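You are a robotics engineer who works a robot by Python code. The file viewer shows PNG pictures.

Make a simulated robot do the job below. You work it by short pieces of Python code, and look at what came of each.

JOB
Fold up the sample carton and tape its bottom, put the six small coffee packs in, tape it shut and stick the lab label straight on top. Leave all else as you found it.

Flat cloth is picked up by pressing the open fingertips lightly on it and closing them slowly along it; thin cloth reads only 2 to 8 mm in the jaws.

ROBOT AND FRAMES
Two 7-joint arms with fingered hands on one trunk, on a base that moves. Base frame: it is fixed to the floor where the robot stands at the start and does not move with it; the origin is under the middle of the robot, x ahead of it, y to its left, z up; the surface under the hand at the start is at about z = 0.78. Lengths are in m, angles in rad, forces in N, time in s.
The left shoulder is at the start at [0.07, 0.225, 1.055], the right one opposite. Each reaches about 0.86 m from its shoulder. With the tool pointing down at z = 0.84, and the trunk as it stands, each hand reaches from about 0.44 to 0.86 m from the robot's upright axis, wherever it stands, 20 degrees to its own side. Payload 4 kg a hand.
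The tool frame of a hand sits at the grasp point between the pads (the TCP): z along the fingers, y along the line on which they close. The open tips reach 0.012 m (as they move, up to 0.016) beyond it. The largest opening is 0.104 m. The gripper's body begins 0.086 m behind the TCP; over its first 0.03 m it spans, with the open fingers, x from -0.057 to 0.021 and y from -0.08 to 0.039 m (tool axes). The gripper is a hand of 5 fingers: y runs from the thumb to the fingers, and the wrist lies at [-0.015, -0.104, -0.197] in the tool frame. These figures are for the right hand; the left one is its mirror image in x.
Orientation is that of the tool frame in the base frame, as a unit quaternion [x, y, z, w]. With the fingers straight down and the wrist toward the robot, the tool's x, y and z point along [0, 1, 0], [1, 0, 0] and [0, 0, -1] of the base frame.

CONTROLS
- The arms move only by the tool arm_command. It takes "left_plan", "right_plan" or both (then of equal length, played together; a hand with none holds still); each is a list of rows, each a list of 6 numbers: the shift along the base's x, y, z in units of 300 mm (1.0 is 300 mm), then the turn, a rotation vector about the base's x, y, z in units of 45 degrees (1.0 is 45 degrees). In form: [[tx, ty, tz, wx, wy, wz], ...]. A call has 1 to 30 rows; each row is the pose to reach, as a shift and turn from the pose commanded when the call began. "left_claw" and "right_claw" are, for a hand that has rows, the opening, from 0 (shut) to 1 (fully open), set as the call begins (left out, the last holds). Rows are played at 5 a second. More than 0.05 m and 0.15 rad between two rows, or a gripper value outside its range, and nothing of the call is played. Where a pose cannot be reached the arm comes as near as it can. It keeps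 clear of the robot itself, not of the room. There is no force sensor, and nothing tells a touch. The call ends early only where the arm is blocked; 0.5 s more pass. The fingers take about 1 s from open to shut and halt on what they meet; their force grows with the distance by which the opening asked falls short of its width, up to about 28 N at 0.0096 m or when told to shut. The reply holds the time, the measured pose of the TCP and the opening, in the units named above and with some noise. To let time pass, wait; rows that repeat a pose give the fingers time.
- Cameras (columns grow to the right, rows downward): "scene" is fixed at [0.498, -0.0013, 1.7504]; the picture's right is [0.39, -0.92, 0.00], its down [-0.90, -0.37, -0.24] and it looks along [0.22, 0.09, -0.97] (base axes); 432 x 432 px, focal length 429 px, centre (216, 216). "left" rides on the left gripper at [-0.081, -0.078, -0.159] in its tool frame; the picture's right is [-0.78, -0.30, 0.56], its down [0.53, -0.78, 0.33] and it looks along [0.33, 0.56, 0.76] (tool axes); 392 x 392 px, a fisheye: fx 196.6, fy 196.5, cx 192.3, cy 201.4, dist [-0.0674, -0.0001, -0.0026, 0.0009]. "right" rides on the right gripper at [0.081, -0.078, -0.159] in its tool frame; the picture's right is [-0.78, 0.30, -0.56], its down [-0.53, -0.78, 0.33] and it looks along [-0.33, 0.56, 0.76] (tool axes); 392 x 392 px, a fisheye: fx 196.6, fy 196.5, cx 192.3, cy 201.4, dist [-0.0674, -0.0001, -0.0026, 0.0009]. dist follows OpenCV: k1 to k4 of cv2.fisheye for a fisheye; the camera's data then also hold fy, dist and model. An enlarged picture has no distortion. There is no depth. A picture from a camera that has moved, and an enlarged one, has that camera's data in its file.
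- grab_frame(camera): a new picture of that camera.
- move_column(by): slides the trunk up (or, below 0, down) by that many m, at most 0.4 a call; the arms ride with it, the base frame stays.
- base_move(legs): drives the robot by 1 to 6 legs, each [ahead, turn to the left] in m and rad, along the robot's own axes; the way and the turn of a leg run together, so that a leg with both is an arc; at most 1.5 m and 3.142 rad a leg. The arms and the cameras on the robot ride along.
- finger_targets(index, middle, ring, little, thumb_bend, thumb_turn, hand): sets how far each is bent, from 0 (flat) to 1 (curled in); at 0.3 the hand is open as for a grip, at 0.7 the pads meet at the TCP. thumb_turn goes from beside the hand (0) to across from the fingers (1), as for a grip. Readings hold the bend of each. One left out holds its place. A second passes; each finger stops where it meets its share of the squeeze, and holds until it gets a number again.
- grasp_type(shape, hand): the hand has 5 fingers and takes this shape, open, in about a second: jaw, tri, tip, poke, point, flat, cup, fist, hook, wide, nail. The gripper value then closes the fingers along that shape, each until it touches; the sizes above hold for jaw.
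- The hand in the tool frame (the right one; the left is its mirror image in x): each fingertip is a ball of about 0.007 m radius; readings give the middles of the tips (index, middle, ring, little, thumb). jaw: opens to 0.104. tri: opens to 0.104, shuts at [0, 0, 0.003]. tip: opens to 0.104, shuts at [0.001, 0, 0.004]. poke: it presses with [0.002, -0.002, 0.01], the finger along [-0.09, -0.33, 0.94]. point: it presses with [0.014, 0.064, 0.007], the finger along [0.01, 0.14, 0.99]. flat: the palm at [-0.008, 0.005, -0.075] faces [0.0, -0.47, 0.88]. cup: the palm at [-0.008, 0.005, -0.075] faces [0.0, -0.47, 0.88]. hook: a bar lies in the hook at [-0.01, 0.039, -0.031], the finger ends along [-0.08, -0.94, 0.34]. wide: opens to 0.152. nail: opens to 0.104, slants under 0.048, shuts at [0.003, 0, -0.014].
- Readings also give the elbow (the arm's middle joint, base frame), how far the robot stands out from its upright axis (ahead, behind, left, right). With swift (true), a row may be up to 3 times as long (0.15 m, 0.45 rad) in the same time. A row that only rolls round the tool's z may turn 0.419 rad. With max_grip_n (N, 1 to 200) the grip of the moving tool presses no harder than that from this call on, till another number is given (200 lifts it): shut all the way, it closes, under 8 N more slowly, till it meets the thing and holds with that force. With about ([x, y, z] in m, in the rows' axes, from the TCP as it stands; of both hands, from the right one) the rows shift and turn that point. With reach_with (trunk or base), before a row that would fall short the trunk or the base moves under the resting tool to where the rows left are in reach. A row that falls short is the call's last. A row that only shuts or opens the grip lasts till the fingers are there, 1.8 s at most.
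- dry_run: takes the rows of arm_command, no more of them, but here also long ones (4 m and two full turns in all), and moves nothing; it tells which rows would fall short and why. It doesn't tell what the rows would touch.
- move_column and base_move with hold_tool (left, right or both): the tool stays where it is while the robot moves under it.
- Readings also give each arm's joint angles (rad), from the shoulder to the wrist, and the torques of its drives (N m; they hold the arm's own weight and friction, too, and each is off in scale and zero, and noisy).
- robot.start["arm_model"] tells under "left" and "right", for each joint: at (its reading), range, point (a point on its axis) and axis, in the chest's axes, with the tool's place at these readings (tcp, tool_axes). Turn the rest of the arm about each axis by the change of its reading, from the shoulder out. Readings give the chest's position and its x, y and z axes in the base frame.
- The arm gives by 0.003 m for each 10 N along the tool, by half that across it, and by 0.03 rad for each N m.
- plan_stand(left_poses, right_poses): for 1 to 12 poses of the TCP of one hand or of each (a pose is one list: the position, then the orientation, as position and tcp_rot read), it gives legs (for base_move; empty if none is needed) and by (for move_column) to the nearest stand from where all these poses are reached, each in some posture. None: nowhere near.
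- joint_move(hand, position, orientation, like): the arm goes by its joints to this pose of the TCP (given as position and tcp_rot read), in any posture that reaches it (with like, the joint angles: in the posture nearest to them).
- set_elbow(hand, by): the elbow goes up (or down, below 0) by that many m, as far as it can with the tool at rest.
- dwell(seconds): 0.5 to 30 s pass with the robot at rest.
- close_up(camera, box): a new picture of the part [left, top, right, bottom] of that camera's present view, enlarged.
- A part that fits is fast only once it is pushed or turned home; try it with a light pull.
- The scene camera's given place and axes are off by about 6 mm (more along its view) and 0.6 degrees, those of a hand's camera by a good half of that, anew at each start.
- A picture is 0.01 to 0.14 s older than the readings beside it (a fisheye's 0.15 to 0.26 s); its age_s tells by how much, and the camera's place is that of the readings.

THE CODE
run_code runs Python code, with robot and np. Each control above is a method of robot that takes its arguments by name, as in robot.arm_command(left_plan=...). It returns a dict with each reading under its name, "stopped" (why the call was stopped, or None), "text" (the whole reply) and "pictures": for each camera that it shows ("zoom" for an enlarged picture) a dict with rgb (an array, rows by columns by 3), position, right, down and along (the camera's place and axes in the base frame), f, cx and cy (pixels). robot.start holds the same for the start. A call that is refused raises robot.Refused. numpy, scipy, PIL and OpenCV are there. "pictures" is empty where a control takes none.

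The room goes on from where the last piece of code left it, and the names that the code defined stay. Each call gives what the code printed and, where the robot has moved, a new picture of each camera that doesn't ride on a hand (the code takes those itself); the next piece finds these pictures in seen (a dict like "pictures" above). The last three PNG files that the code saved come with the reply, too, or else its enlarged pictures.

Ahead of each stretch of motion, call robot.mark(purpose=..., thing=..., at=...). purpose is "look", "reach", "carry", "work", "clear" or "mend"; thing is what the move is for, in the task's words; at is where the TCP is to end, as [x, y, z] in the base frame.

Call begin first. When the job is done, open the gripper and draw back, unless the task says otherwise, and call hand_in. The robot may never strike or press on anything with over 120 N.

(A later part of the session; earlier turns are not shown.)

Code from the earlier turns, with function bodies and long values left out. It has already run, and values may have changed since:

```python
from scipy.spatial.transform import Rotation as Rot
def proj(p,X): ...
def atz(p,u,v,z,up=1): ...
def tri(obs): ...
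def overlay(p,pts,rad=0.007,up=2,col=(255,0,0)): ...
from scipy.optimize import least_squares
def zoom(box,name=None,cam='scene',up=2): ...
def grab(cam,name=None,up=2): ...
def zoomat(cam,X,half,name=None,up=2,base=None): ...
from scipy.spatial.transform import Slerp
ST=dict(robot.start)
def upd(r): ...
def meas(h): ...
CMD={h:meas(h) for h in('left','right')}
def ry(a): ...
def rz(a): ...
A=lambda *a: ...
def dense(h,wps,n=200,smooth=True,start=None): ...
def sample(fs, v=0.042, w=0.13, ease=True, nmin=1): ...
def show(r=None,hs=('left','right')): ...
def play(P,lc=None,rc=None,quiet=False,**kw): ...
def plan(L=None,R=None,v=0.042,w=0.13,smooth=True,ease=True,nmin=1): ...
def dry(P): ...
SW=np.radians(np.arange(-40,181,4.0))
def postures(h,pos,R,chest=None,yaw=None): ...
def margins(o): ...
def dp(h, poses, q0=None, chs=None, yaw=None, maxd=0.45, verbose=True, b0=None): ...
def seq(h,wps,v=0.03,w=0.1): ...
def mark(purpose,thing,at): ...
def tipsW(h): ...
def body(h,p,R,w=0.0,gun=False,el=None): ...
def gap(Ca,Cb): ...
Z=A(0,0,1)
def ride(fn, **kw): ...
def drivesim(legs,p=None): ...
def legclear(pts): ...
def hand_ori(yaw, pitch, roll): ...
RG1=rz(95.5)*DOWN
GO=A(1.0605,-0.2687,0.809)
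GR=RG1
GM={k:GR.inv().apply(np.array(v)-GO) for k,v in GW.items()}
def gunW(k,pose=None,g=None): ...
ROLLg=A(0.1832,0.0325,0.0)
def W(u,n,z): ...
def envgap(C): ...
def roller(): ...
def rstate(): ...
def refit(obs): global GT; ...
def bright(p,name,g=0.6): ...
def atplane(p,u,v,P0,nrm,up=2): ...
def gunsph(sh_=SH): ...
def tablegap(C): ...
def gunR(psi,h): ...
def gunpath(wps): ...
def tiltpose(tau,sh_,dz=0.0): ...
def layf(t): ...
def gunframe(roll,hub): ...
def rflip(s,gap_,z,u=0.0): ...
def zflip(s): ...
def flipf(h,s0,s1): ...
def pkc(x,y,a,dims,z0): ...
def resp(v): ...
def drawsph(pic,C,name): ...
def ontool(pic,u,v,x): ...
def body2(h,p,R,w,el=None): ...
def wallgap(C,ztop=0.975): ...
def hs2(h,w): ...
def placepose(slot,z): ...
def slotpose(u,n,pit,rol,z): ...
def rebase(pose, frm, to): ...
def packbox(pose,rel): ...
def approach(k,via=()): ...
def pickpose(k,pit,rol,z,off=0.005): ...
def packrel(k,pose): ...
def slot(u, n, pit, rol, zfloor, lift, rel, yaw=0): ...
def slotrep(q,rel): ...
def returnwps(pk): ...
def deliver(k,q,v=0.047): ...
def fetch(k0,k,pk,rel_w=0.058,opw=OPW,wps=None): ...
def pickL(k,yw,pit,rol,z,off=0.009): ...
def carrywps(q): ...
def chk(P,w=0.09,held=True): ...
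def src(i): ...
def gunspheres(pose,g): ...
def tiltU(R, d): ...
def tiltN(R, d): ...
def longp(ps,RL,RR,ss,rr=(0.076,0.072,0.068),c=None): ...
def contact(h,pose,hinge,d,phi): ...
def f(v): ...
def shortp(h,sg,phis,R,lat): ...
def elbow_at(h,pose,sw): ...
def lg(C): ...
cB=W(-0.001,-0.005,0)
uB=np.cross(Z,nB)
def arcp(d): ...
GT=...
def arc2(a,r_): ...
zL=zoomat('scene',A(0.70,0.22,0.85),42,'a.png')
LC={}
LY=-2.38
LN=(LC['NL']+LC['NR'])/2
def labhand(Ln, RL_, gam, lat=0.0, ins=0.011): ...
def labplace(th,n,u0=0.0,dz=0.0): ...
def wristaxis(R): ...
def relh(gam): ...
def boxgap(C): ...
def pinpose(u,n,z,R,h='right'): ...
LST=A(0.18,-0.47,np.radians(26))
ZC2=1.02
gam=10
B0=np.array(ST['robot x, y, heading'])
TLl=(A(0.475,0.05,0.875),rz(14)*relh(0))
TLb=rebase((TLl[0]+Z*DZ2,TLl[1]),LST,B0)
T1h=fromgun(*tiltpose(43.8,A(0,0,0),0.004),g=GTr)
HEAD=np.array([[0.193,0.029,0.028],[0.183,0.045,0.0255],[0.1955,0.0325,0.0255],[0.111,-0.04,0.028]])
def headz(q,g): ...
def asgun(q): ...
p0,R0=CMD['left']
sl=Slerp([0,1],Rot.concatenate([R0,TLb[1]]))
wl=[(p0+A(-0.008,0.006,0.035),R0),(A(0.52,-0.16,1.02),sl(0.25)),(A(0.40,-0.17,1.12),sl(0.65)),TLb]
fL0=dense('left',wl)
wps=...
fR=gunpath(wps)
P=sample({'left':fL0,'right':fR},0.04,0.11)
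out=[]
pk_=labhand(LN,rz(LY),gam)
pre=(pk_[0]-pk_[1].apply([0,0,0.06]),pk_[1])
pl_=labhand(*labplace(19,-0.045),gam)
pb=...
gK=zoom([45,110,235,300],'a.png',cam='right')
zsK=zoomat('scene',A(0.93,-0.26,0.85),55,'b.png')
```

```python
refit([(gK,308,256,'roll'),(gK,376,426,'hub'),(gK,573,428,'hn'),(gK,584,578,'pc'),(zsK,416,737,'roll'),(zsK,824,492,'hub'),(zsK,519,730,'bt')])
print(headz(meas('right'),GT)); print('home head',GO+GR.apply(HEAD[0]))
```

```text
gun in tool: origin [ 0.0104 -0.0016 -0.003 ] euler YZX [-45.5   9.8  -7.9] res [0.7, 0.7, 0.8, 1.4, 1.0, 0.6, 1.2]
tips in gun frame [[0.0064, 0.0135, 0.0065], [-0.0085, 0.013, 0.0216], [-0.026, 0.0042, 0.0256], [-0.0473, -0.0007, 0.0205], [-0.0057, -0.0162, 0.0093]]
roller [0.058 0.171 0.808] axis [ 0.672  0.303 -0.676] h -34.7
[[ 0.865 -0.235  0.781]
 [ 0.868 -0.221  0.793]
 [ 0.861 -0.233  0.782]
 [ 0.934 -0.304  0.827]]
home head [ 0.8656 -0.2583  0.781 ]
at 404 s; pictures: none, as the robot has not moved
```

```python
mark('carry','tape tool (lay it down)',A(GO[0],GO[1],0.803))
r=upd(robot.finger_targets(middle=0.645,ring=0.56,little=0.56,hand='right')); rstate()
PT_=A(0.005,-0.002,0.003); PG=A(0.0,-0.001,0.008); Rend=rz(3)*RG1; R0_=CMD['right'][1]; p0_=CMD['right'][0]+R0_.apply(PT_); sl=Slerp([0,1],Rot.concatenate([R0_,Rend]))
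def pinchpt(tau): C,Rg=tiltpose(tau,A(0,0,0)); return C+Rg.apply(PG-ROLLg)
taus=np.linspace(30,50,81); tau0=taus[np.argmin([abs(pinchpt(t)[2]-p0_[2]) for t in taus])]; off=p0_-pinchpt(tau0); print(tau0,off)
def layf(t):
    R=sl(t); return pinchpt(tau0*(1-t))+off*(1-t)-R.apply(PT_),R
print(layf(0)[0],CMD['right'][0],layf(1)[0])
gL=zoom([45,110,235,300],'a.png',cam='right'); zsL=zoomat('scene',A(0.93,-0.26,0.85),55,'b.png')
```

```text
rot err deg (u,n,z) [-0.26  0.16  0.1 ] bend [0.65, 0.63, 0.56, 0.58, 0.63, 1.0] tips [[0.0098, 0.0135, 0.003], [-0.0109, 0.0156, 0.0049], [-0.0278, 0.0248, -0.0003], [-0.0494, 0.0205, -0.0106], [-0.0043, -0.015, 0.002]]
43.25 [-0.0065  0.0004 -0.0002]
[ 0.9935 -0.2726  0.9308] [ 0.9935 -0.2726  0.9308] [ 1.0652 -0.267   0.804 ]
at 406 s; pictures: scene, a.png, b.png
```

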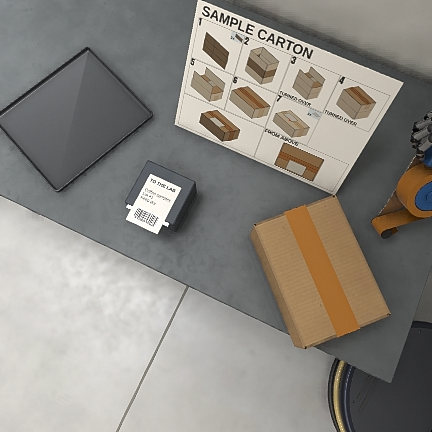

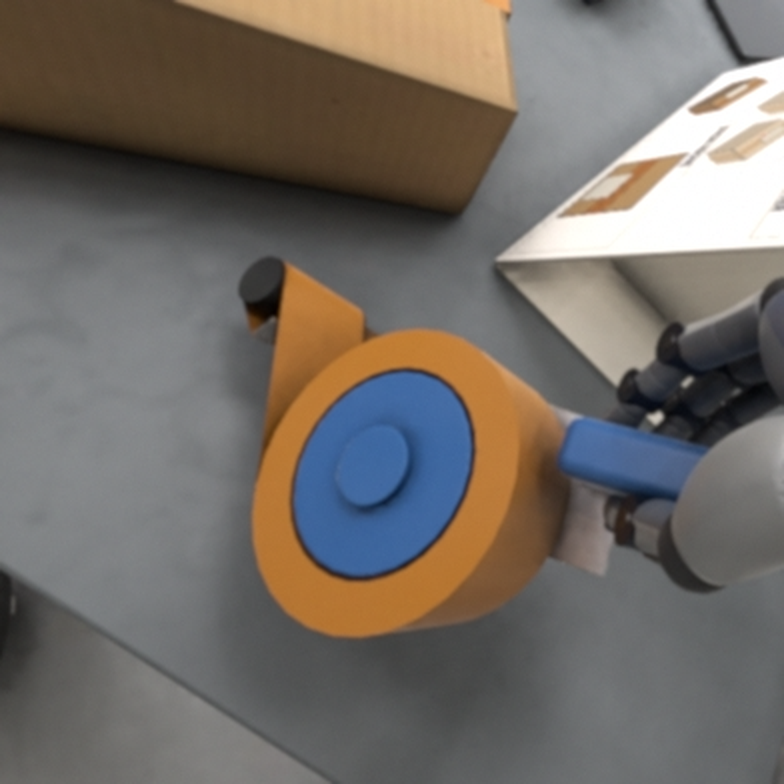

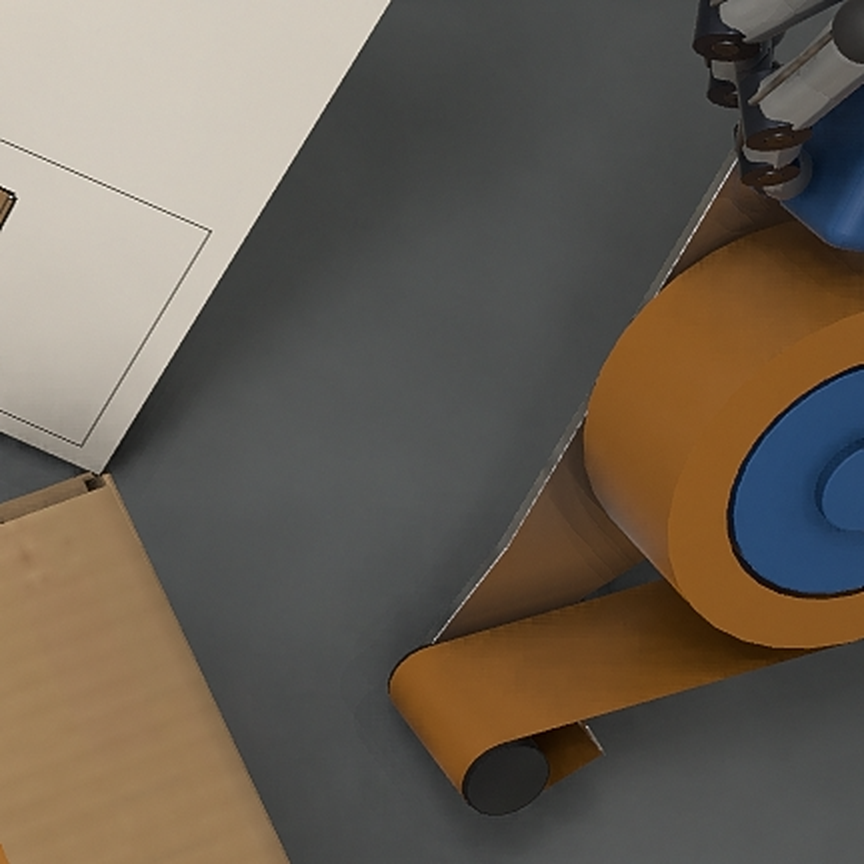

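```python
refit([(gL,262,279,'roll'),(gL,372,464,'hub'),(gL,576,438,'hn'),(gL,606,576,'pc'),(zsL,505,777,'roll'),(zsL,604,754,'bt')])
print(headz(meas('right'),GT)[0])
Rend=rz(0)*RG1; sl=Slerp([0,1],Rot.concatenate([R0_,Rend]))
P=sample({'right':layf},0.018,0.05); r=dry(P)
if 'every row' in r['text']:
    play(P); rstate()
    gM=grab('right','a.png'); zsM=zoomat('scene',A(0.98,-0.26,0.82),55,'b.png')
    for k in('roll','hub'): print(k,((proj(zsM,GO+GR.apply(GM[k]))+.5)*2-.5).round())
```

```text
gun in tool: origin [ 0.0059 -0.0019 -0.002 ] euler YZX [-44.4   3.6 -15.8] res [0.7, 1.7, 1.0, 2.4, 0.9, 1.2]
tips in gun frame [[0.0072, 0.0142, 0.0049], [-0.0061, 0.0127, 0.0209], [-0.0212, 0.0203, 0.0315], [-0.0441, 0.0154, 0.0381], [-0.0053, -0.015, 0.0061]]
roller [0.04  0.184 0.811] axis [ 0.713  0.168 -0.681] h -39.2
[ 0.86  -0.255  0.784]
10 rows: every row is in reach
right fingertips at the last pose, as now bent (base frame): [[1.055, -0.253, 0.801], [1.076, -0.249, 0.8], [1.092, -0.239, 0.804], [1.114, -0.241, 0.815], [1.072, -0.282, 0.802]]
right [ 1.0652 -0.266   0.8029] err mm [-0.2  1.2 -1.1] deg [-0.4  0.4 -0.1] grip 0.0177 q [0.243, 0.396, 0.253, 1.131, 0.756, -1.0, -0.794] elb [0.9279, -0.6257, 1.0469]
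t 408.8 chest [0.5479, -0.7259, 1.3361] base [0.5503, -0.7248, 1.404] stopped None
rot err deg (u,n,z) [ 0.04 -0.57 -0.11] bend [0.66, 0.63, 0.56, 0.58, 0.63, 1.0] tips [[0.0092, 0.0123, 0.0023], [-0.0098, 0.0162, 0.0054], [-0.0287, 0.0257, 0.0003], [-0.0502, 0.0221, -0.0105], [-0.0065, -0.016, 0.0019]]
roll [506. 730.]
hub [790. 449.]
at 409 s; pictures: scene, a.png, b.png
```

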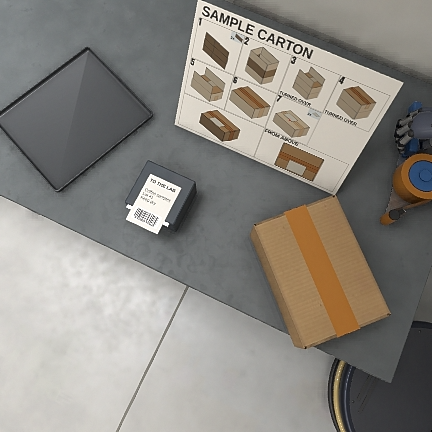

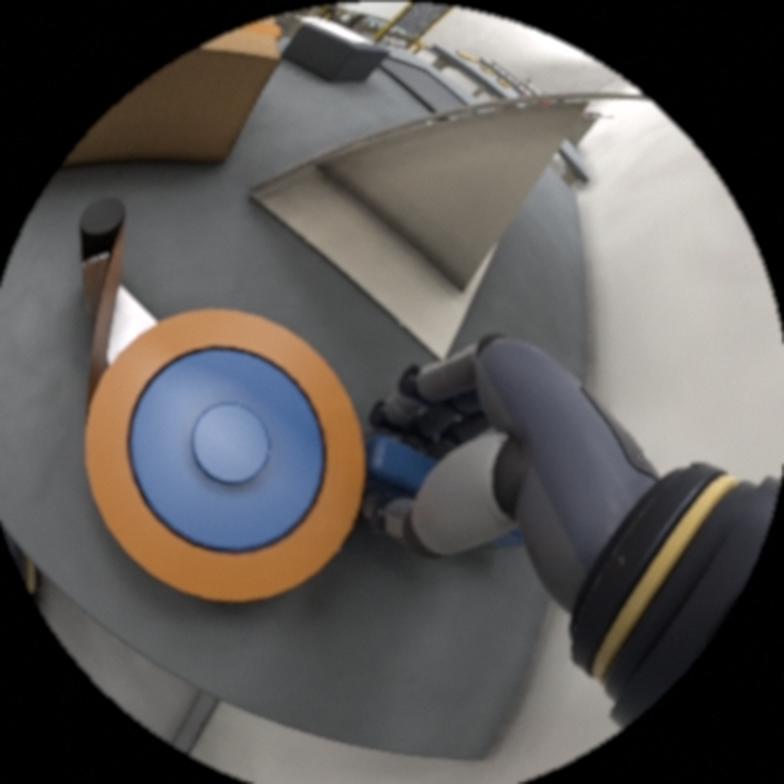

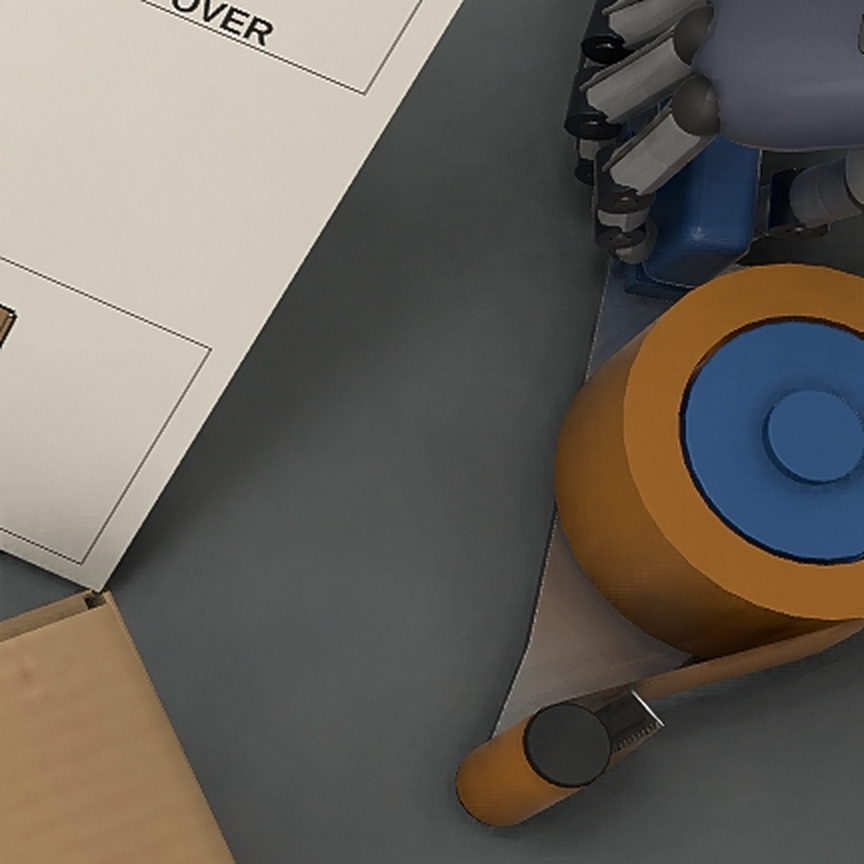

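```python
RPIN=hand_ori(102,25,0); TRl=(A(0.70,-0.335,1.0),RPIN); TRb=rebase(TRl,LST,B0); print(TRb[0])
pn,Rn=CMD['right']; sl=Slerp([0,1],Rot.concatenate([Rn,TRb[1]]))
P=plan(R=[(pn+Z*0.06,Rn),(A(1.02,-0.275,0.945),sl(0.15)),(A(0.88,-0.27,1.0),sl(0.6)),TRb],v=0.045,w=0.14); GS=gunsph(A(0.003,-0.004,0))
print([(envgap(body('right',*q,0.05))[:2],round(float(gap(body('right',*q,0.05),GS)),3)) for q in P['right']]); dp('right',P['right'],q0=ST['right_joint angles']); r=dry(P)
for rad in(0.37,0.40):
  for arc in(60,70):
    def f(v):
        legs=[[0,v[0]],[v[1],-np.radians(arc)],[0,v[2]]]; return drivesim(legs)[-1]-LST
    v=least_squares(f,[1.6,0.5,-1.5]).x; legs=[[0,float(v[0])],[float(v[1]),float(-np.radians(arc))],[0,float(v[2])]]
    print(arc,np.round(legs,3).tolist(),legclear(drivesim(legs)))
if 'every row' in r['text']:
    mark('clear','tape tool',pn+Z*0.06)
    play({'right':[CMD['right']]*3+P['right'][:3]},rc=0.55,quiet=True)
    mark('reach','lab label',labhand(LN,rz(LY),gam)[0])
    play({'right':P['right'][3:]},rc=0.0)
    zsM=zoomat('scene',A(0.98,-0.26,0.82),55,'b.png'); gr=grab('right','r.png'); print(ST['stands out'])
```

```text
[ 0.7428 -0.2234  1.    ]
[((0.098, 0.208), 0.007), ((0.085, 0.208), 0.036), ((0.066, 0.202), 0.064), ((0.057, 0.191), 0.091), ((0.047, 0.175), 0.114), ((0.066, 0.162), 0.128), ((0.095, 0.149), 0.14), ((0.129, 0.134), 0.143), ((0.158, 0.119), 0.143), ((0.16, 0.108), 0.151), ((0.157, 0.093), 0.164), ((0.155, 0.089), 0.171)]
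right margin 0.46
   0 20 [ 0.23  0.38  0.3   1.24  0.71 -1.08 -0.76]
   1 20 [ 0.22  0.4   0.32  1.37  0.71 -1.2  -0.7 ]
   3 20 [ 0.19  0.41  0.33  1.63  0.81 -1.4  -0.67]
   5 20 [ 0.18  0.4   0.29  1.75  0.99 -1.49 -0.75]
   7 20 [ 0.19  0.37  0.17  1.79  1.14 -1.49 -0.84]
   9 12 [ 0.29  0.22  0.08  1.69  1.17 -1.55 -1.03]
   11 12 [ 0.36  0.19 -0.02  1.58  1.22 -1.52 -1.12]
12 rows: every row is in reach
right fingertips at the last pose, as now bent (base frame): [[0.728, -0.226, 1.003], [0.733, -0.207, 1.002], [0.733, -0.187, 1.011], [0.75, -0.171, 1.019], [0.759, -0.222, 0.991]]
60 [[0.0, 1.659], [0.471, -1.047], [0.0, -1.562]] 0.3564928190020102
70 [[0.0, 1.746], [0.479, -1.222], [0.0, -1.474]] 0.3564928190020102
60 [[0.0, 1.659], [0.471, -1.047], [0.0, -1.562]] 0.3564928190020102
70 [[0.0, 1.746], [0.479, -1.222], [0.0, -1.474]] 0.3564928190020102
right [ 0.7452 -0.2249  1.0009] err mm [ 2.4 -1.5  0.9] deg [-0.   0.  -0.1] grip 0.0002 q [0.363, 0.222, -0.04, 1.583, 1.25, -1.504, -1.112] elb [0.8734, -0.5716, 1.0426]
t 414.0 chest [0.5466, -0.7251, 1.3377] base [0.5503, -0.7248, 1.404] stopped None
[0.587, 0.27, 0.449, 0.353]
at 414 s; pictures: scene, b.png, r.png
```

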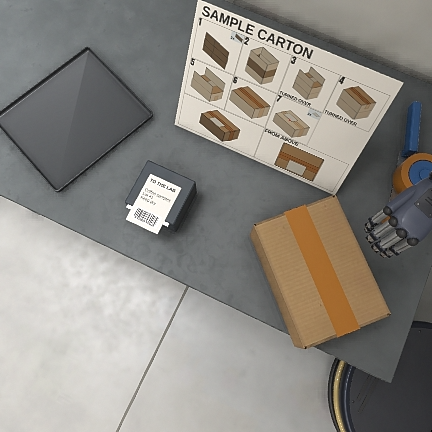

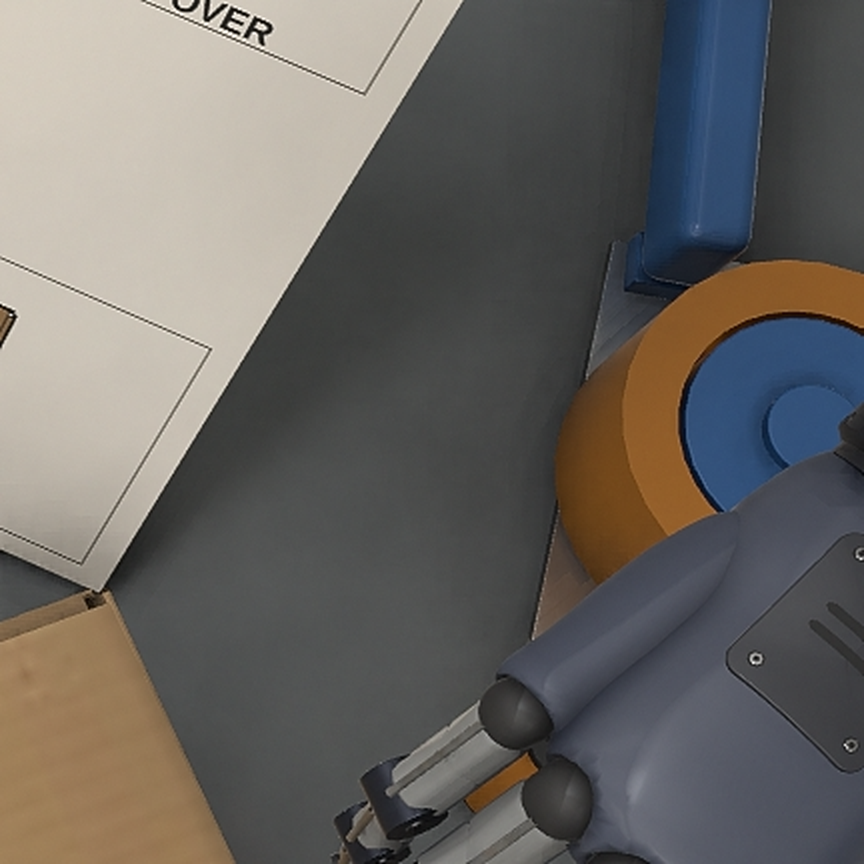

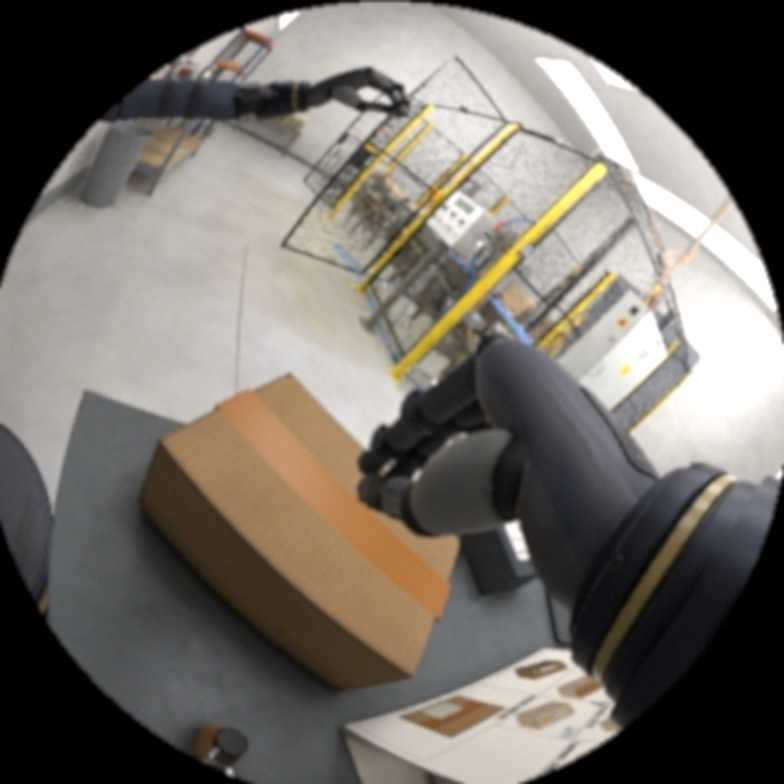

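```python
print([atz(gr,u,v,0.0,2).round(2).tolist() for u,v in((398,378),(360,292),(285,245),(100,203))])
for arc in(40,48,56,60):
    def f(v):
        legs=[[0,v[0]],[v[1],-np.radians(arc)],[0,v[2]]]; return drivesim(legs)[-1]-LST
    v=least_squares(f,[1.6,0.5,-1.5]).x; legs=[[0,float(v[0])],[float(v[1]),float(-np.radians(arc))],[0,float(v[2])]]
    c=legclear(drivesim(legs)); print(arc,np.round(legs,3).tolist(),c)
    if c>0.35: break
fence=[atz(gr,u,v,0.0,2) for u,v in((398,378),(360,292),(285,245))]
if max(p[0] for p in fence)<-0.7:
    mark('reach','lab label',labhand(LN,rz(LY),gam)[0])
    ride(robot.base_move,legs=legs)
    ch=np.array(ST['chest position']); yawB=ST['robot x, y, heading'][2]
    gl=grab('left','l.png'); gr=grab('right','r.png')
```

```text
[[-1.01, 1.45, 0.0], [-2.2, 1.46, 0.0], [-2.4, 0.64, 0.0], [-1.72, -1.02, 0.0]]
40 [[0.0, 1.484], [0.459, -0.698], [0.0, -1.736]] 0.34716746565614925
48 [[0.0, 1.554], [0.463, -0.838], [0.0, -1.666]] 0.35279701409910724
left [0.4913 0.0481 1.1908] err mm [0. 0. 0.] deg [0. 0. 0.] grip 0.0001 q [-0.192, 0.129, 0.466, 1.993, 2.489, -0.623, -1.997] elb [0.0904, -0.1991, 1.0129]
right [ 0.7059 -0.3461  1.    ] err mm [0. 0. 0.] deg [0. 0. 0.] grip 0.0002 q [0.36, 0.211, -0.028, 1.588, 1.239, -1.515, -1.114] elb [0.4836, -0.6464, 1.0372]
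t 424.6 chest [0.1802, -0.4623, 1.3349] base [0.183, -0.4606, 0.428] stopped None
at 425 s; pictures: scene, l.png, r.png
```

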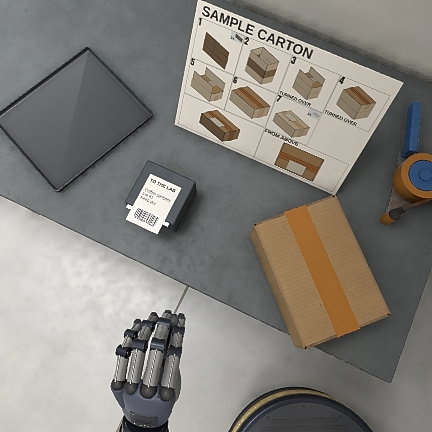

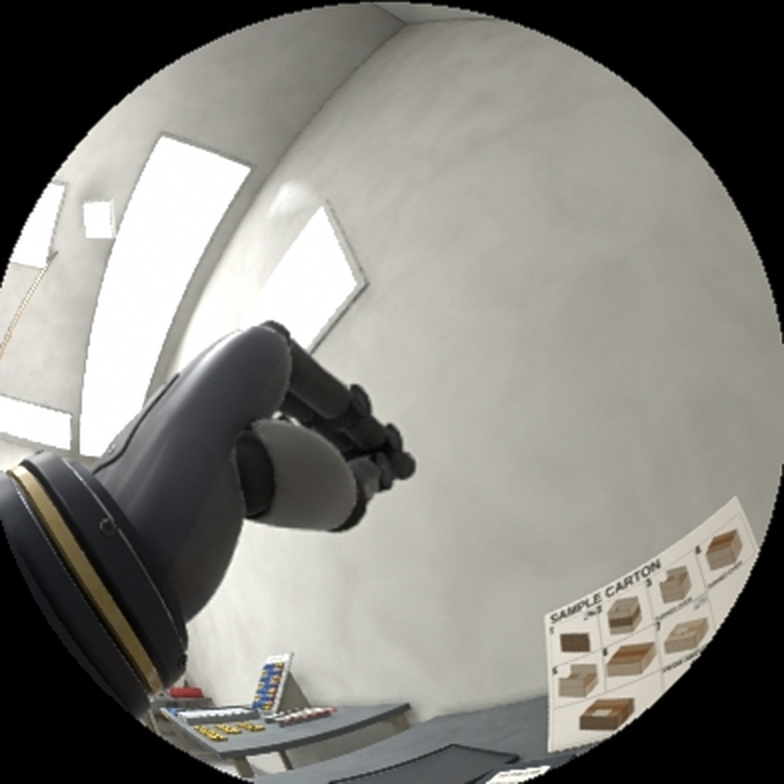

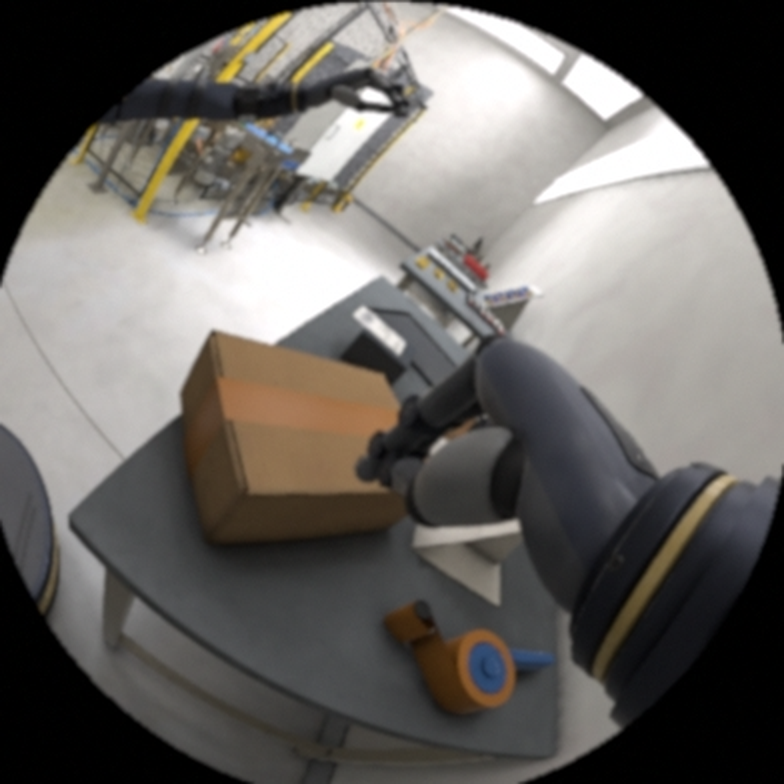

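```python
chs=[ch-Z*d for d in np.linspace(0,0.315,12)]
b,o_=dp('right',[CMD['right']]*12,q0=ST['right_joint angles'],chs=np.array(chs),yaw=yawB)
c=chs[-1]; o,D=postures('right',*CMD['right'],c,yawB); m=margins(o)
for s in(0,20,40,60,80,100):
    i=np.abs(np.degrees(SW)-s).argmin(); print('   ',s,o['Q'][0,i].round(2),round(m[0,i],2),o['el'][i].round(2))
print(tablegap(body2('left',CMD['left'][0]-Z*0.315,CMD['left'][1],0.0)))
```

```text
right margin 0.62
   0 44 [ 0.45  0.57 -0.46  1.59  1.59 -1.12 -1.05]
   1 44 [ 0.49  0.59 -0.45  1.64  1.59 -1.15 -0.97]
   3 44 [ 0.57  0.62 -0.43  1.72  1.6  -1.2  -0.83]
   5 44 [ 0.68  0.65 -0.43  1.77  1.62 -1.25 -0.7 ]
   7 44 [ 0.81  0.66 -0.44  1.79  1.67 -1.3  -0.59]
   9 44 [ 0.96  0.67 -0.47  1.77  1.71 -1.34 -0.5 ]
   11 44 [ 1.12  0.67 -0.51  1.72  1.77 -1.38 -0.42]
    0 [ 1.    0.12  0.08  1.72  1.27 -1.98 -0.45] 0.03 [ 0.61 -0.56  0.86]
    20 [ 1.01  0.38 -0.16  1.72  1.5  -1.71 -0.4 ] 0.3 [ 0.63 -0.63  0.87]
    40 [ 1.09  0.62 -0.44  1.72  1.72 -1.44 -0.41] 0.57 [ 0.64 -0.7   0.91]
    60 [ 1.3   0.83 -0.81  1.72  1.96 -1.17 -0.49] 0.79 [ 0.64 -0.76  0.97]
    80 [ 1.66  0.96 -1.33  1.72  2.26 -0.94 -0.65] 0.6 [ 0.63 -0.79  1.04]
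    100 [ 2.1   0.94 -1.93  1.72  2.67 -0.77 -0.93] 0.2 [ 0.61 -0.79  1.12]
0.09968900447652186
at 425 s; pictures: none, as the robot has not moved
```

```python
mark('reach','lab label',labhand(LN,rz(LY),gam)[0])
r=upd(robot.move_column(by=-0.315,hold_tool='right')); print(r['stopped'])
for h in CMD: CMD[h]=meas(h)
show(); ch=np.array(ST['chest position'])
gl=grab('left','l.png'); SC=grab('scene'); zl=zoomat('left',A(0.66,0.22,0.84),40,'a.png',base=gl)
im=overlay(zl,[LC[k] for k in('NL','NR','barL','barR','dispNR')],0.002); im.save('a.png')
```

```text
None
left [0.4916 0.0474 0.8759] err mm [0. 0. 0.] deg [0. 0. 0.] grip 0.0001 q [-0.192, 0.126, 0.468, 1.99, 2.489, -0.63, -2.0] elb [0.09, -0.2003, 0.7002]
right [ 0.7052 -0.3471  1.0002] err mm [0. 0. 0.] deg [0. 0. 0.] grip 0.0002 q [0.988, 0.234, -0.023, 1.723, 1.377, -1.861, -0.426] elb [0.6244, -0.5905, 0.8629]
t 429.7 chest [0.1803, -0.4619, 1.0225] base [0.183, -0.4606, 0.428] stopped None
at 430 s; pictures: scene, l.png, a.png
```

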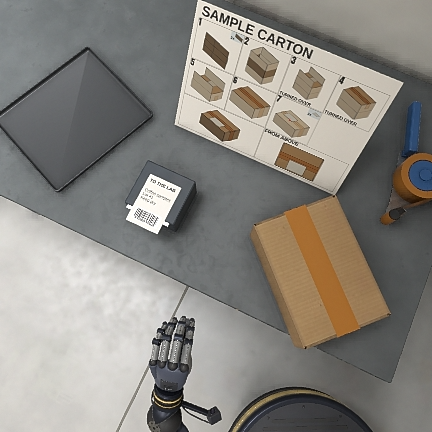

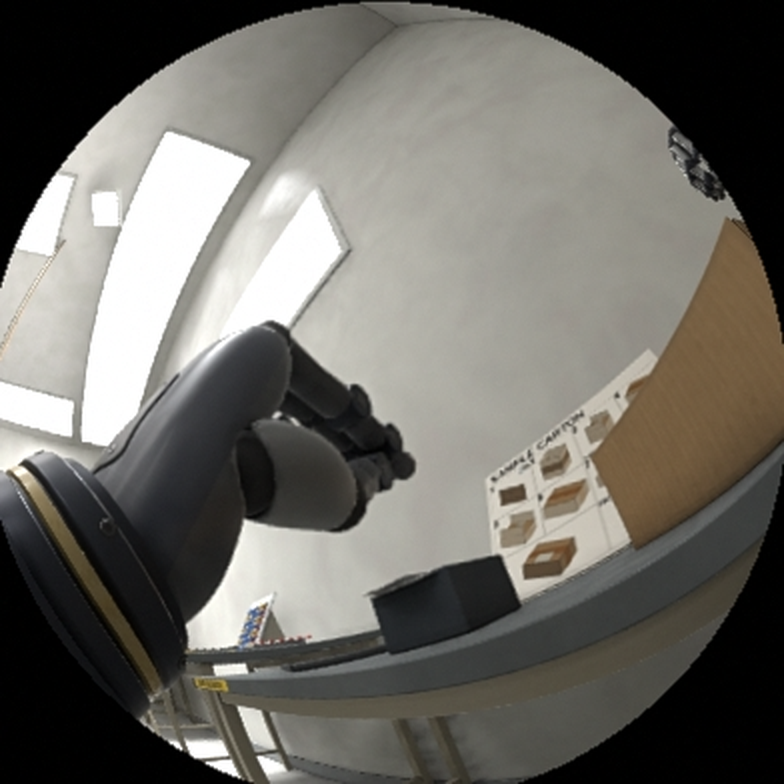

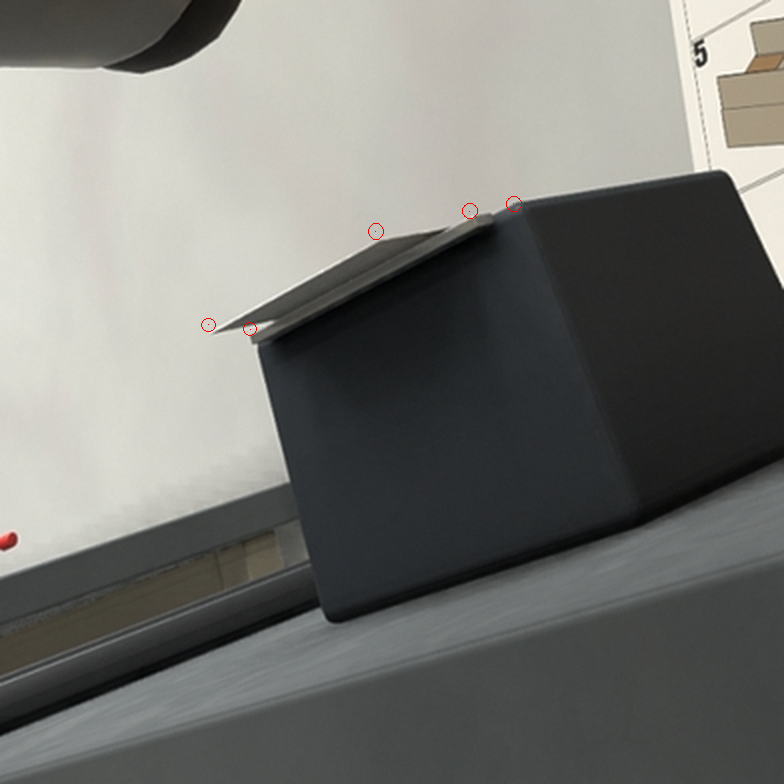

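```python
LN2=LN-Z*0.002
pk_=labhand(LN2,rz(LY),gam); pre=(pk_[0]-pk_[1].apply([0,0,0.035]),pk_[1])
P=plan(L=[(pre[0]-pk_[1].apply([0,0,0.055])+A(0,-0.02,0.008),pk_[1]),pre],v=0.04); r=dry({'left':P['left']+[pk_]})
print([round(tablegap(body2('left',*q,0.03)),3) for q in P['left']+[pk_]])
if 'every row' in r['text']:
    mark('reach','lab label',pk_[0]); play(P,lc=0.03/0.104)
    gl=grab('left','l.png'); zl=zoomat('left',LN2,42,base=gl); T=tipsW('left'); print(T)
    overlay(zl,[LC[k]-Z*0.002 for k in('NL','NR','barL','barR','dispNR')]+list(T),0.002).save('a.png')
    zs=zoomat('scene',A(0.64,0.215,0.855),36); overlay(zs,[LC[k]-Z*0.002 for k in('NL','NR','barL','barR','dispNR')]+list(T),0.002).save('b.png')
```

```text
9 rows: every row is in reach
left fingertips at the last pose, as now bent (base frame): [[0.642, 0.216, 0.852], [0.64, 0.232, 0.855], [0.633, 0.248, 0.851], [0.62, 0.262, 0.864], [0.637, 0.223, 0.856]]
[0.087, 0.082, 0.074, 0.063, 0.051, 0.038, 0.026, 0.021, 0.019]
left [0.6046 0.215  0.8526] err mm [ 0.3 -1.7 -0.5] deg [-0.  -0.2  0.1] grip 0.03 q [0.456, 0.333, 0.487, 1.065, 2.386, -0.995, -2.002] elb [0.2426, -0.0614, 0.7522]
t 431.7 chest [0.1799, -0.4616, 1.0209] base [0.1829, -0.4606, 0.428] stopped None
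[[0.6093 0.2101 0.8745]
 [0.6074 0.2268 0.8755]
 [0.6013 0.242  0.8744]
 [0.587  0.255  0.877 ]
 [0.6073 0.2159 0.8302]]
at 432 s; pictures: scene, l.png, a.png, b.png
```

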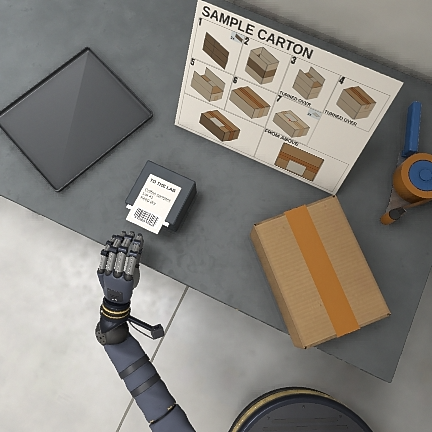

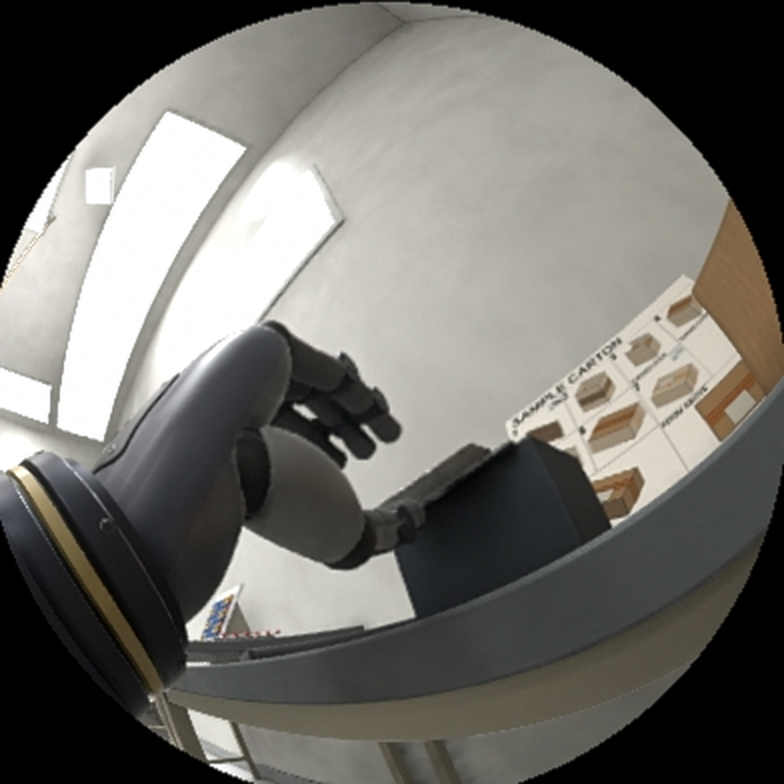

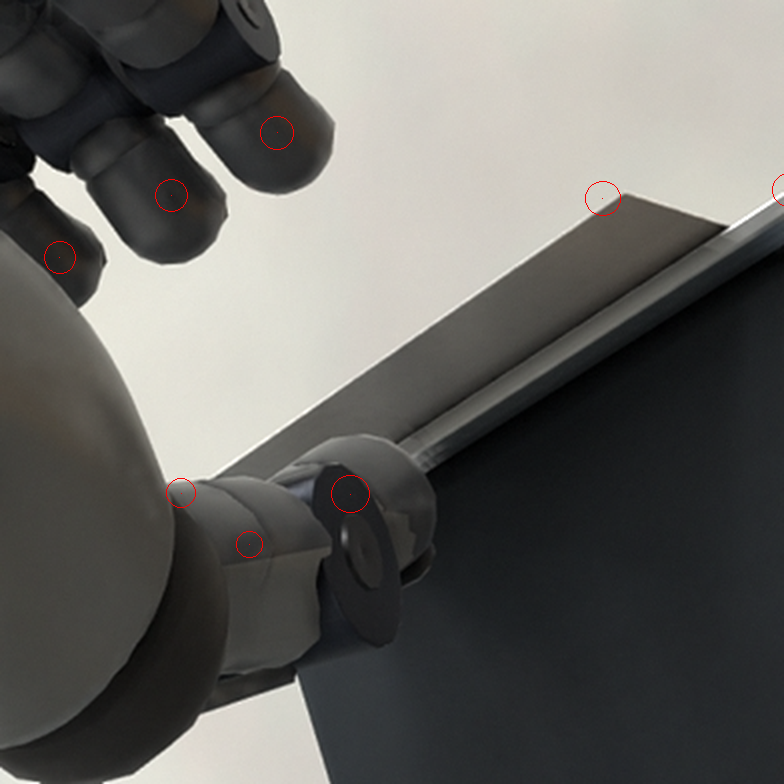

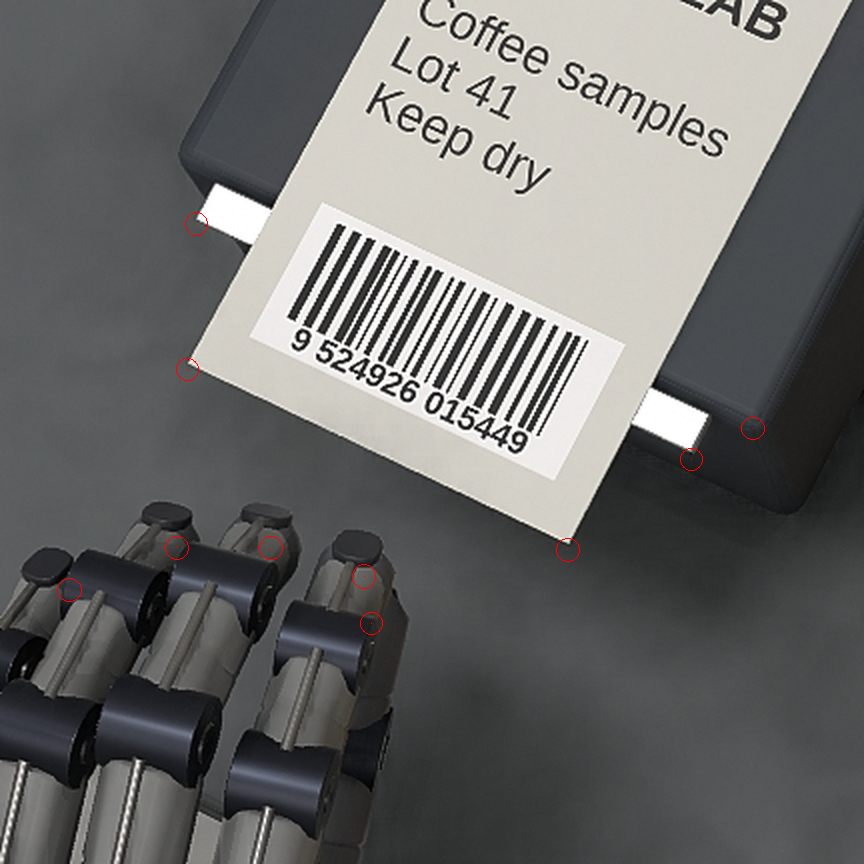

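```python
X,e=tri([(zl,626,194,2),(zs,569,543,2)]); print(X,e,LC['NR'])
print(atplane(zl,215,474,LN,rz(LY).apply([1,0,0])),atplane(zl,626,194,LN,rz(LY).apply([1,0,0])),atplane(zl,420,330,LN,rz(LY).apply([1,0,0])))
print(atz(zs,189,361,0.853,2),atz(zs,569,543,0.853,2),atz(zs,694,451,0.853,2),atz(zs,197,218,0.853,2))
```

```text
[0.632  0.1834 0.8533] [0.0012, 0.0012] [0.6303 0.1842 0.8553]
[0.6332 0.2536 0.8528] [0.6302 0.1814 0.8521] [0.6316 0.2144 0.8529]
[0.635  0.2611 0.853 ] [0.6316 0.1846 0.853 ] [0.6554 0.1712 0.853 ] [0.6594 0.2714 0.853 ]
at 432 s; pictures: none, as the robot has not moved
```

```python
LN2=A(0.633,0.222,0.8529); pk_=labhand(LN2,rz(LY),gam,ins=0.012)
mark('reach','lab label',pk_[0]); P=plan(L=[pk_],v=0.015); play(P,quiet=True)
play({'left':[pk_]*3},lc=0.0)
print(ST['left_bend'],ST['left_fingertips']); T=tipsW('left'); print(T)
gl=grab('left'); zl=zoomat('left',LN2,50,'a.png',base=gl); zs=zoomat('scene',A(0.68,0.215,0.855),45,'b.png')
```

```text
left [0.6411 0.2221 0.853 ] err mm [0.1 1.1 0.1] deg [ 0.  -0.2  0.2] grip 0.0015 q [0.572, 0.333, 0.44, 0.906, 2.395, -1.014, -2.086] elb [0.2669, -0.047, 0.7708]
t 435.0 chest [0.1798, -0.4616, 1.0208] base [0.183, -0.4606, 0.428] stopped None
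[0.7, 0.7, 0.7, 0.71, 0.73, 1.0] [[-0.0096, 0.0067, 0.0037], [0.0103, 0.0078, 0.0035], [0.0277, 0.0081, 0.0], [0.0416, 0.0066, -0.0117], [-0.0017, -0.0025, 0.0016]]
[[0.646  0.2131 0.8597]
 [0.6431 0.2328 0.8608]
 [0.6373 0.2495 0.8611]
 [0.6238 0.2617 0.8595]
 [0.6429 0.2206 0.8505]]
at 435 s; pictures: scene, a.png, b.png
```

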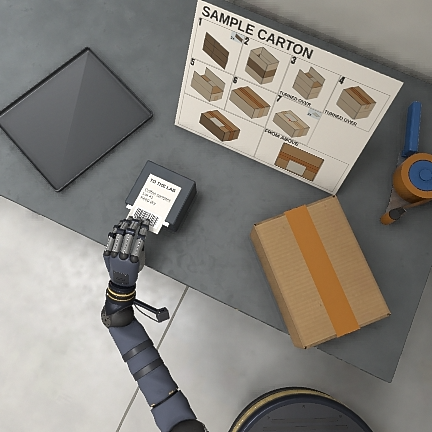

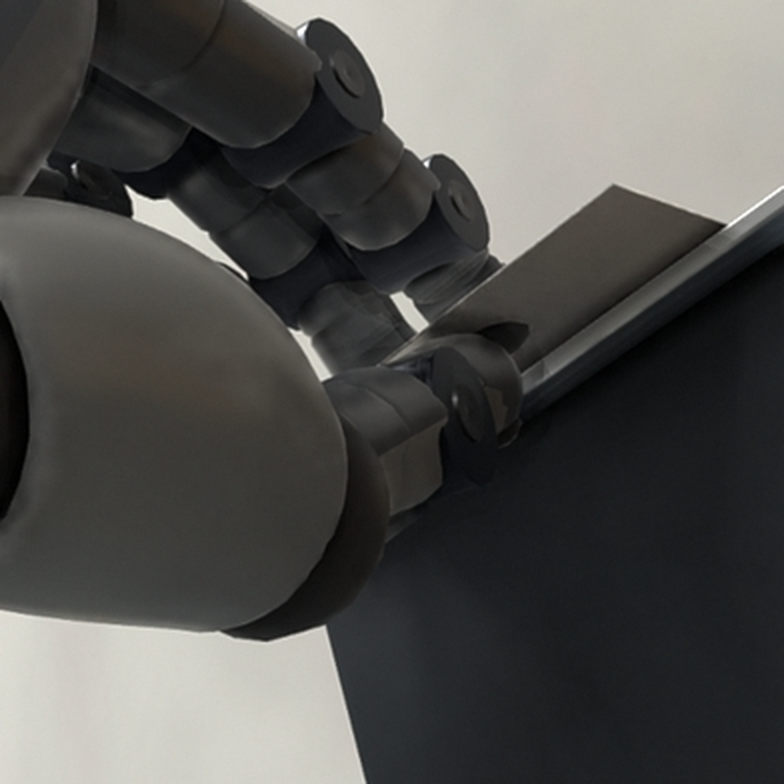

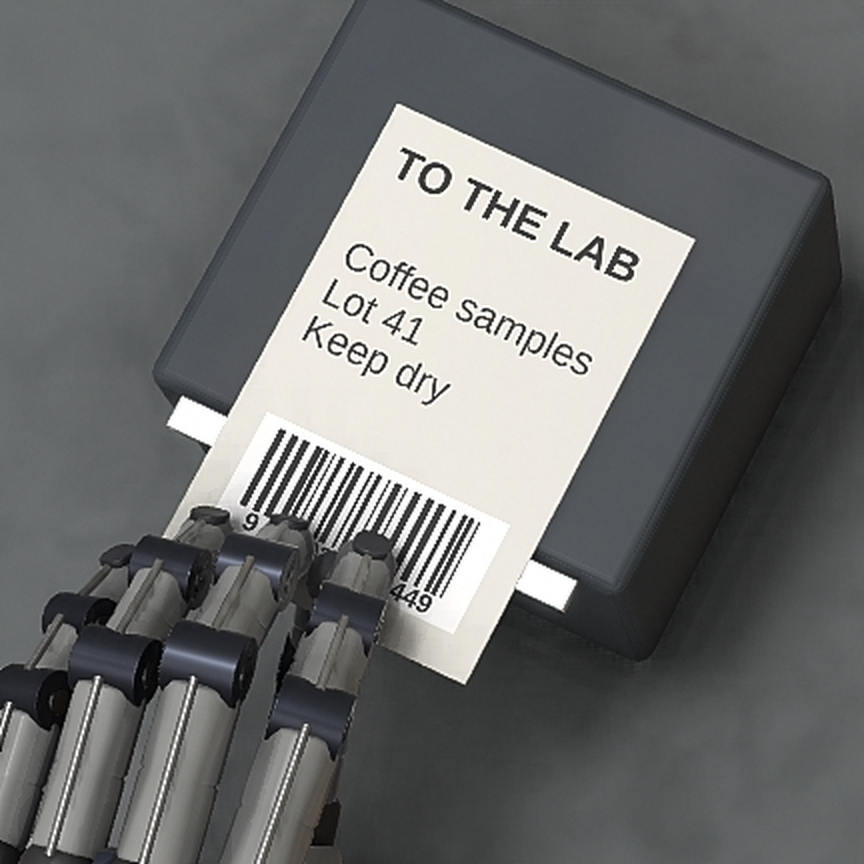

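```python
for nm,uv in(('NR',(467,685)),('FR',(696,240)),('FL',(397,103))): print(nm,atz(zs,*uv,0.853,2),'before',atz(zL,*{'NR':(447,785),'FR':(694,309),'FL':(375,162)}[nm],0.853,2))
print(tri([(zl,613,184,2),(zs,467,685,2)]))
z1=zoomat('scene',A(0.644,0.222,0.855),14,'a.png'); z2=zoomat('left',A(0.644,0.218,0.853),20,base=gl); bright(z2,'b.png',0.5); print(ST['left_joint torques'])
```

```text
NR [0.6316 0.1841 0.853 ] before [0.6315 0.1845 0.853 ]
FR [0.7458 0.1799 0.853 ] before [0.7456 0.18   0.853 ]
FL [0.7489 0.2566 0.853 ] before [0.749  0.2563 0.853 ]
(array([0.6315, 0.1834, 0.8545]), [0.0004, 0.0004])
[11.77, 5.34, -0.4, 4.89, 0.18, -0.89, 0.31]
at 435 s; pictures: a.png, b.png
```

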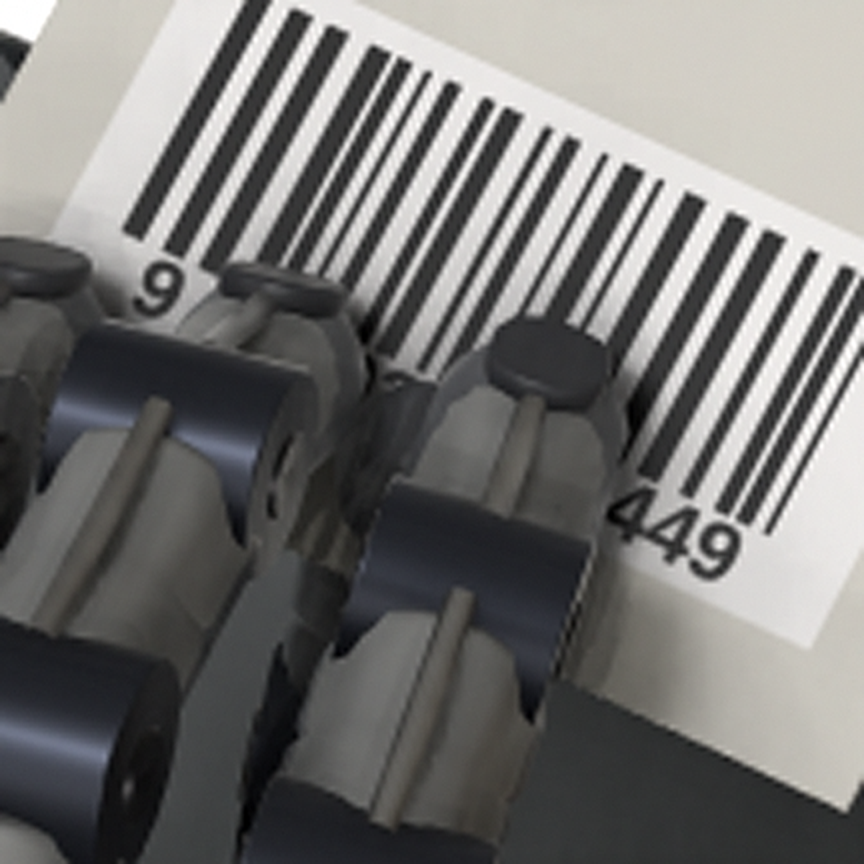

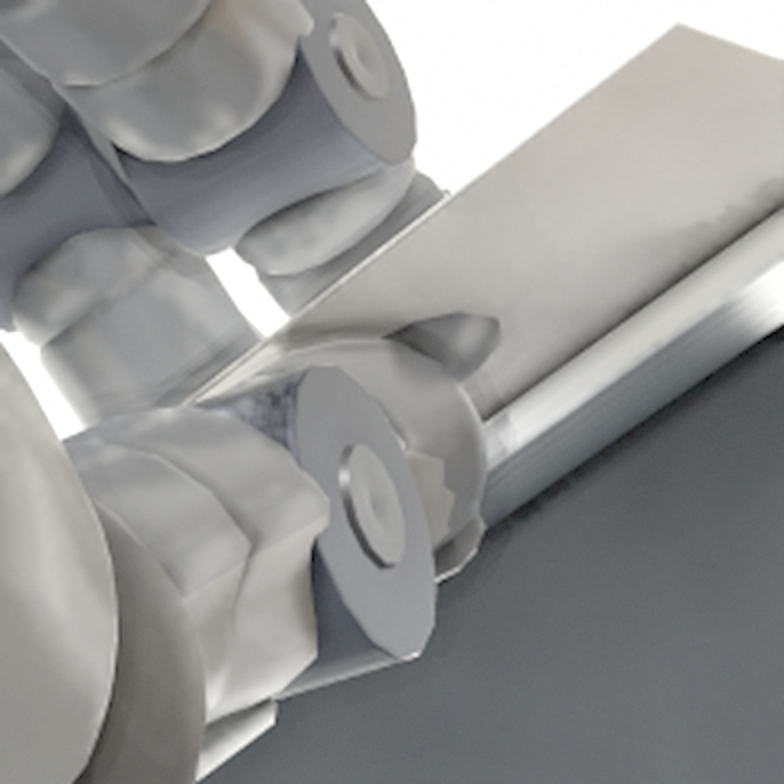

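```python
ax_=rz(LY).apply([1,0,0])
mark('carry','lab label (peel it off the dispenser)',pk_[0]-ax_*0.02+Z*0.015)
P=plan(L=[(pk_[0]-ax_*0.02+Z*0.015,pk_[1])],v=0.008); play(P)
print(ST['left_bend'],ST['left_fingertips'],ST['left_joint torques'])
gl=grab('left'); zl=zoomat('left',LN2+A(0.02,0,0.015),60,base=gl); bright(zl,'a.png',0.7); zs=zoomat('scene',A(0.68,0.215,0.855),45,'b.png'); gr=grab('right'); zr=zoomat('right',LN2+A(0.04,0,0.015),32,'c.png',base=gr)
```

```text
left [0.6209 0.2239 0.8681] err mm [-0.1  2.1  0.2] deg [-0.1 -0.2  0.1] grip 0.0013 q [0.517, 0.351, 0.45, 1.021, 2.388, -0.97, -2.007] elb [0.254, -0.0459, 0.7626]
t 436.4 chest [0.1799, -0.4616, 1.0208] base [0.1829, -0.4606, 0.428] stopped None
[0.69, 0.7, 0.7, 0.71, 0.73, 1.0] [[-0.0084, 0.0068, 0.0039], [0.0103, 0.0071, 0.0031], [0.0275, 0.0073, -0.0012], [0.0416, 0.0066, -0.0117], [-0.0017, -0.0025, 0.0016]] [13.18, 6.86, 0.62, 6.24, 0.65, -0.43, 0.22]
at 436 s; pictures: scene, a.png, b.png, c.png
```

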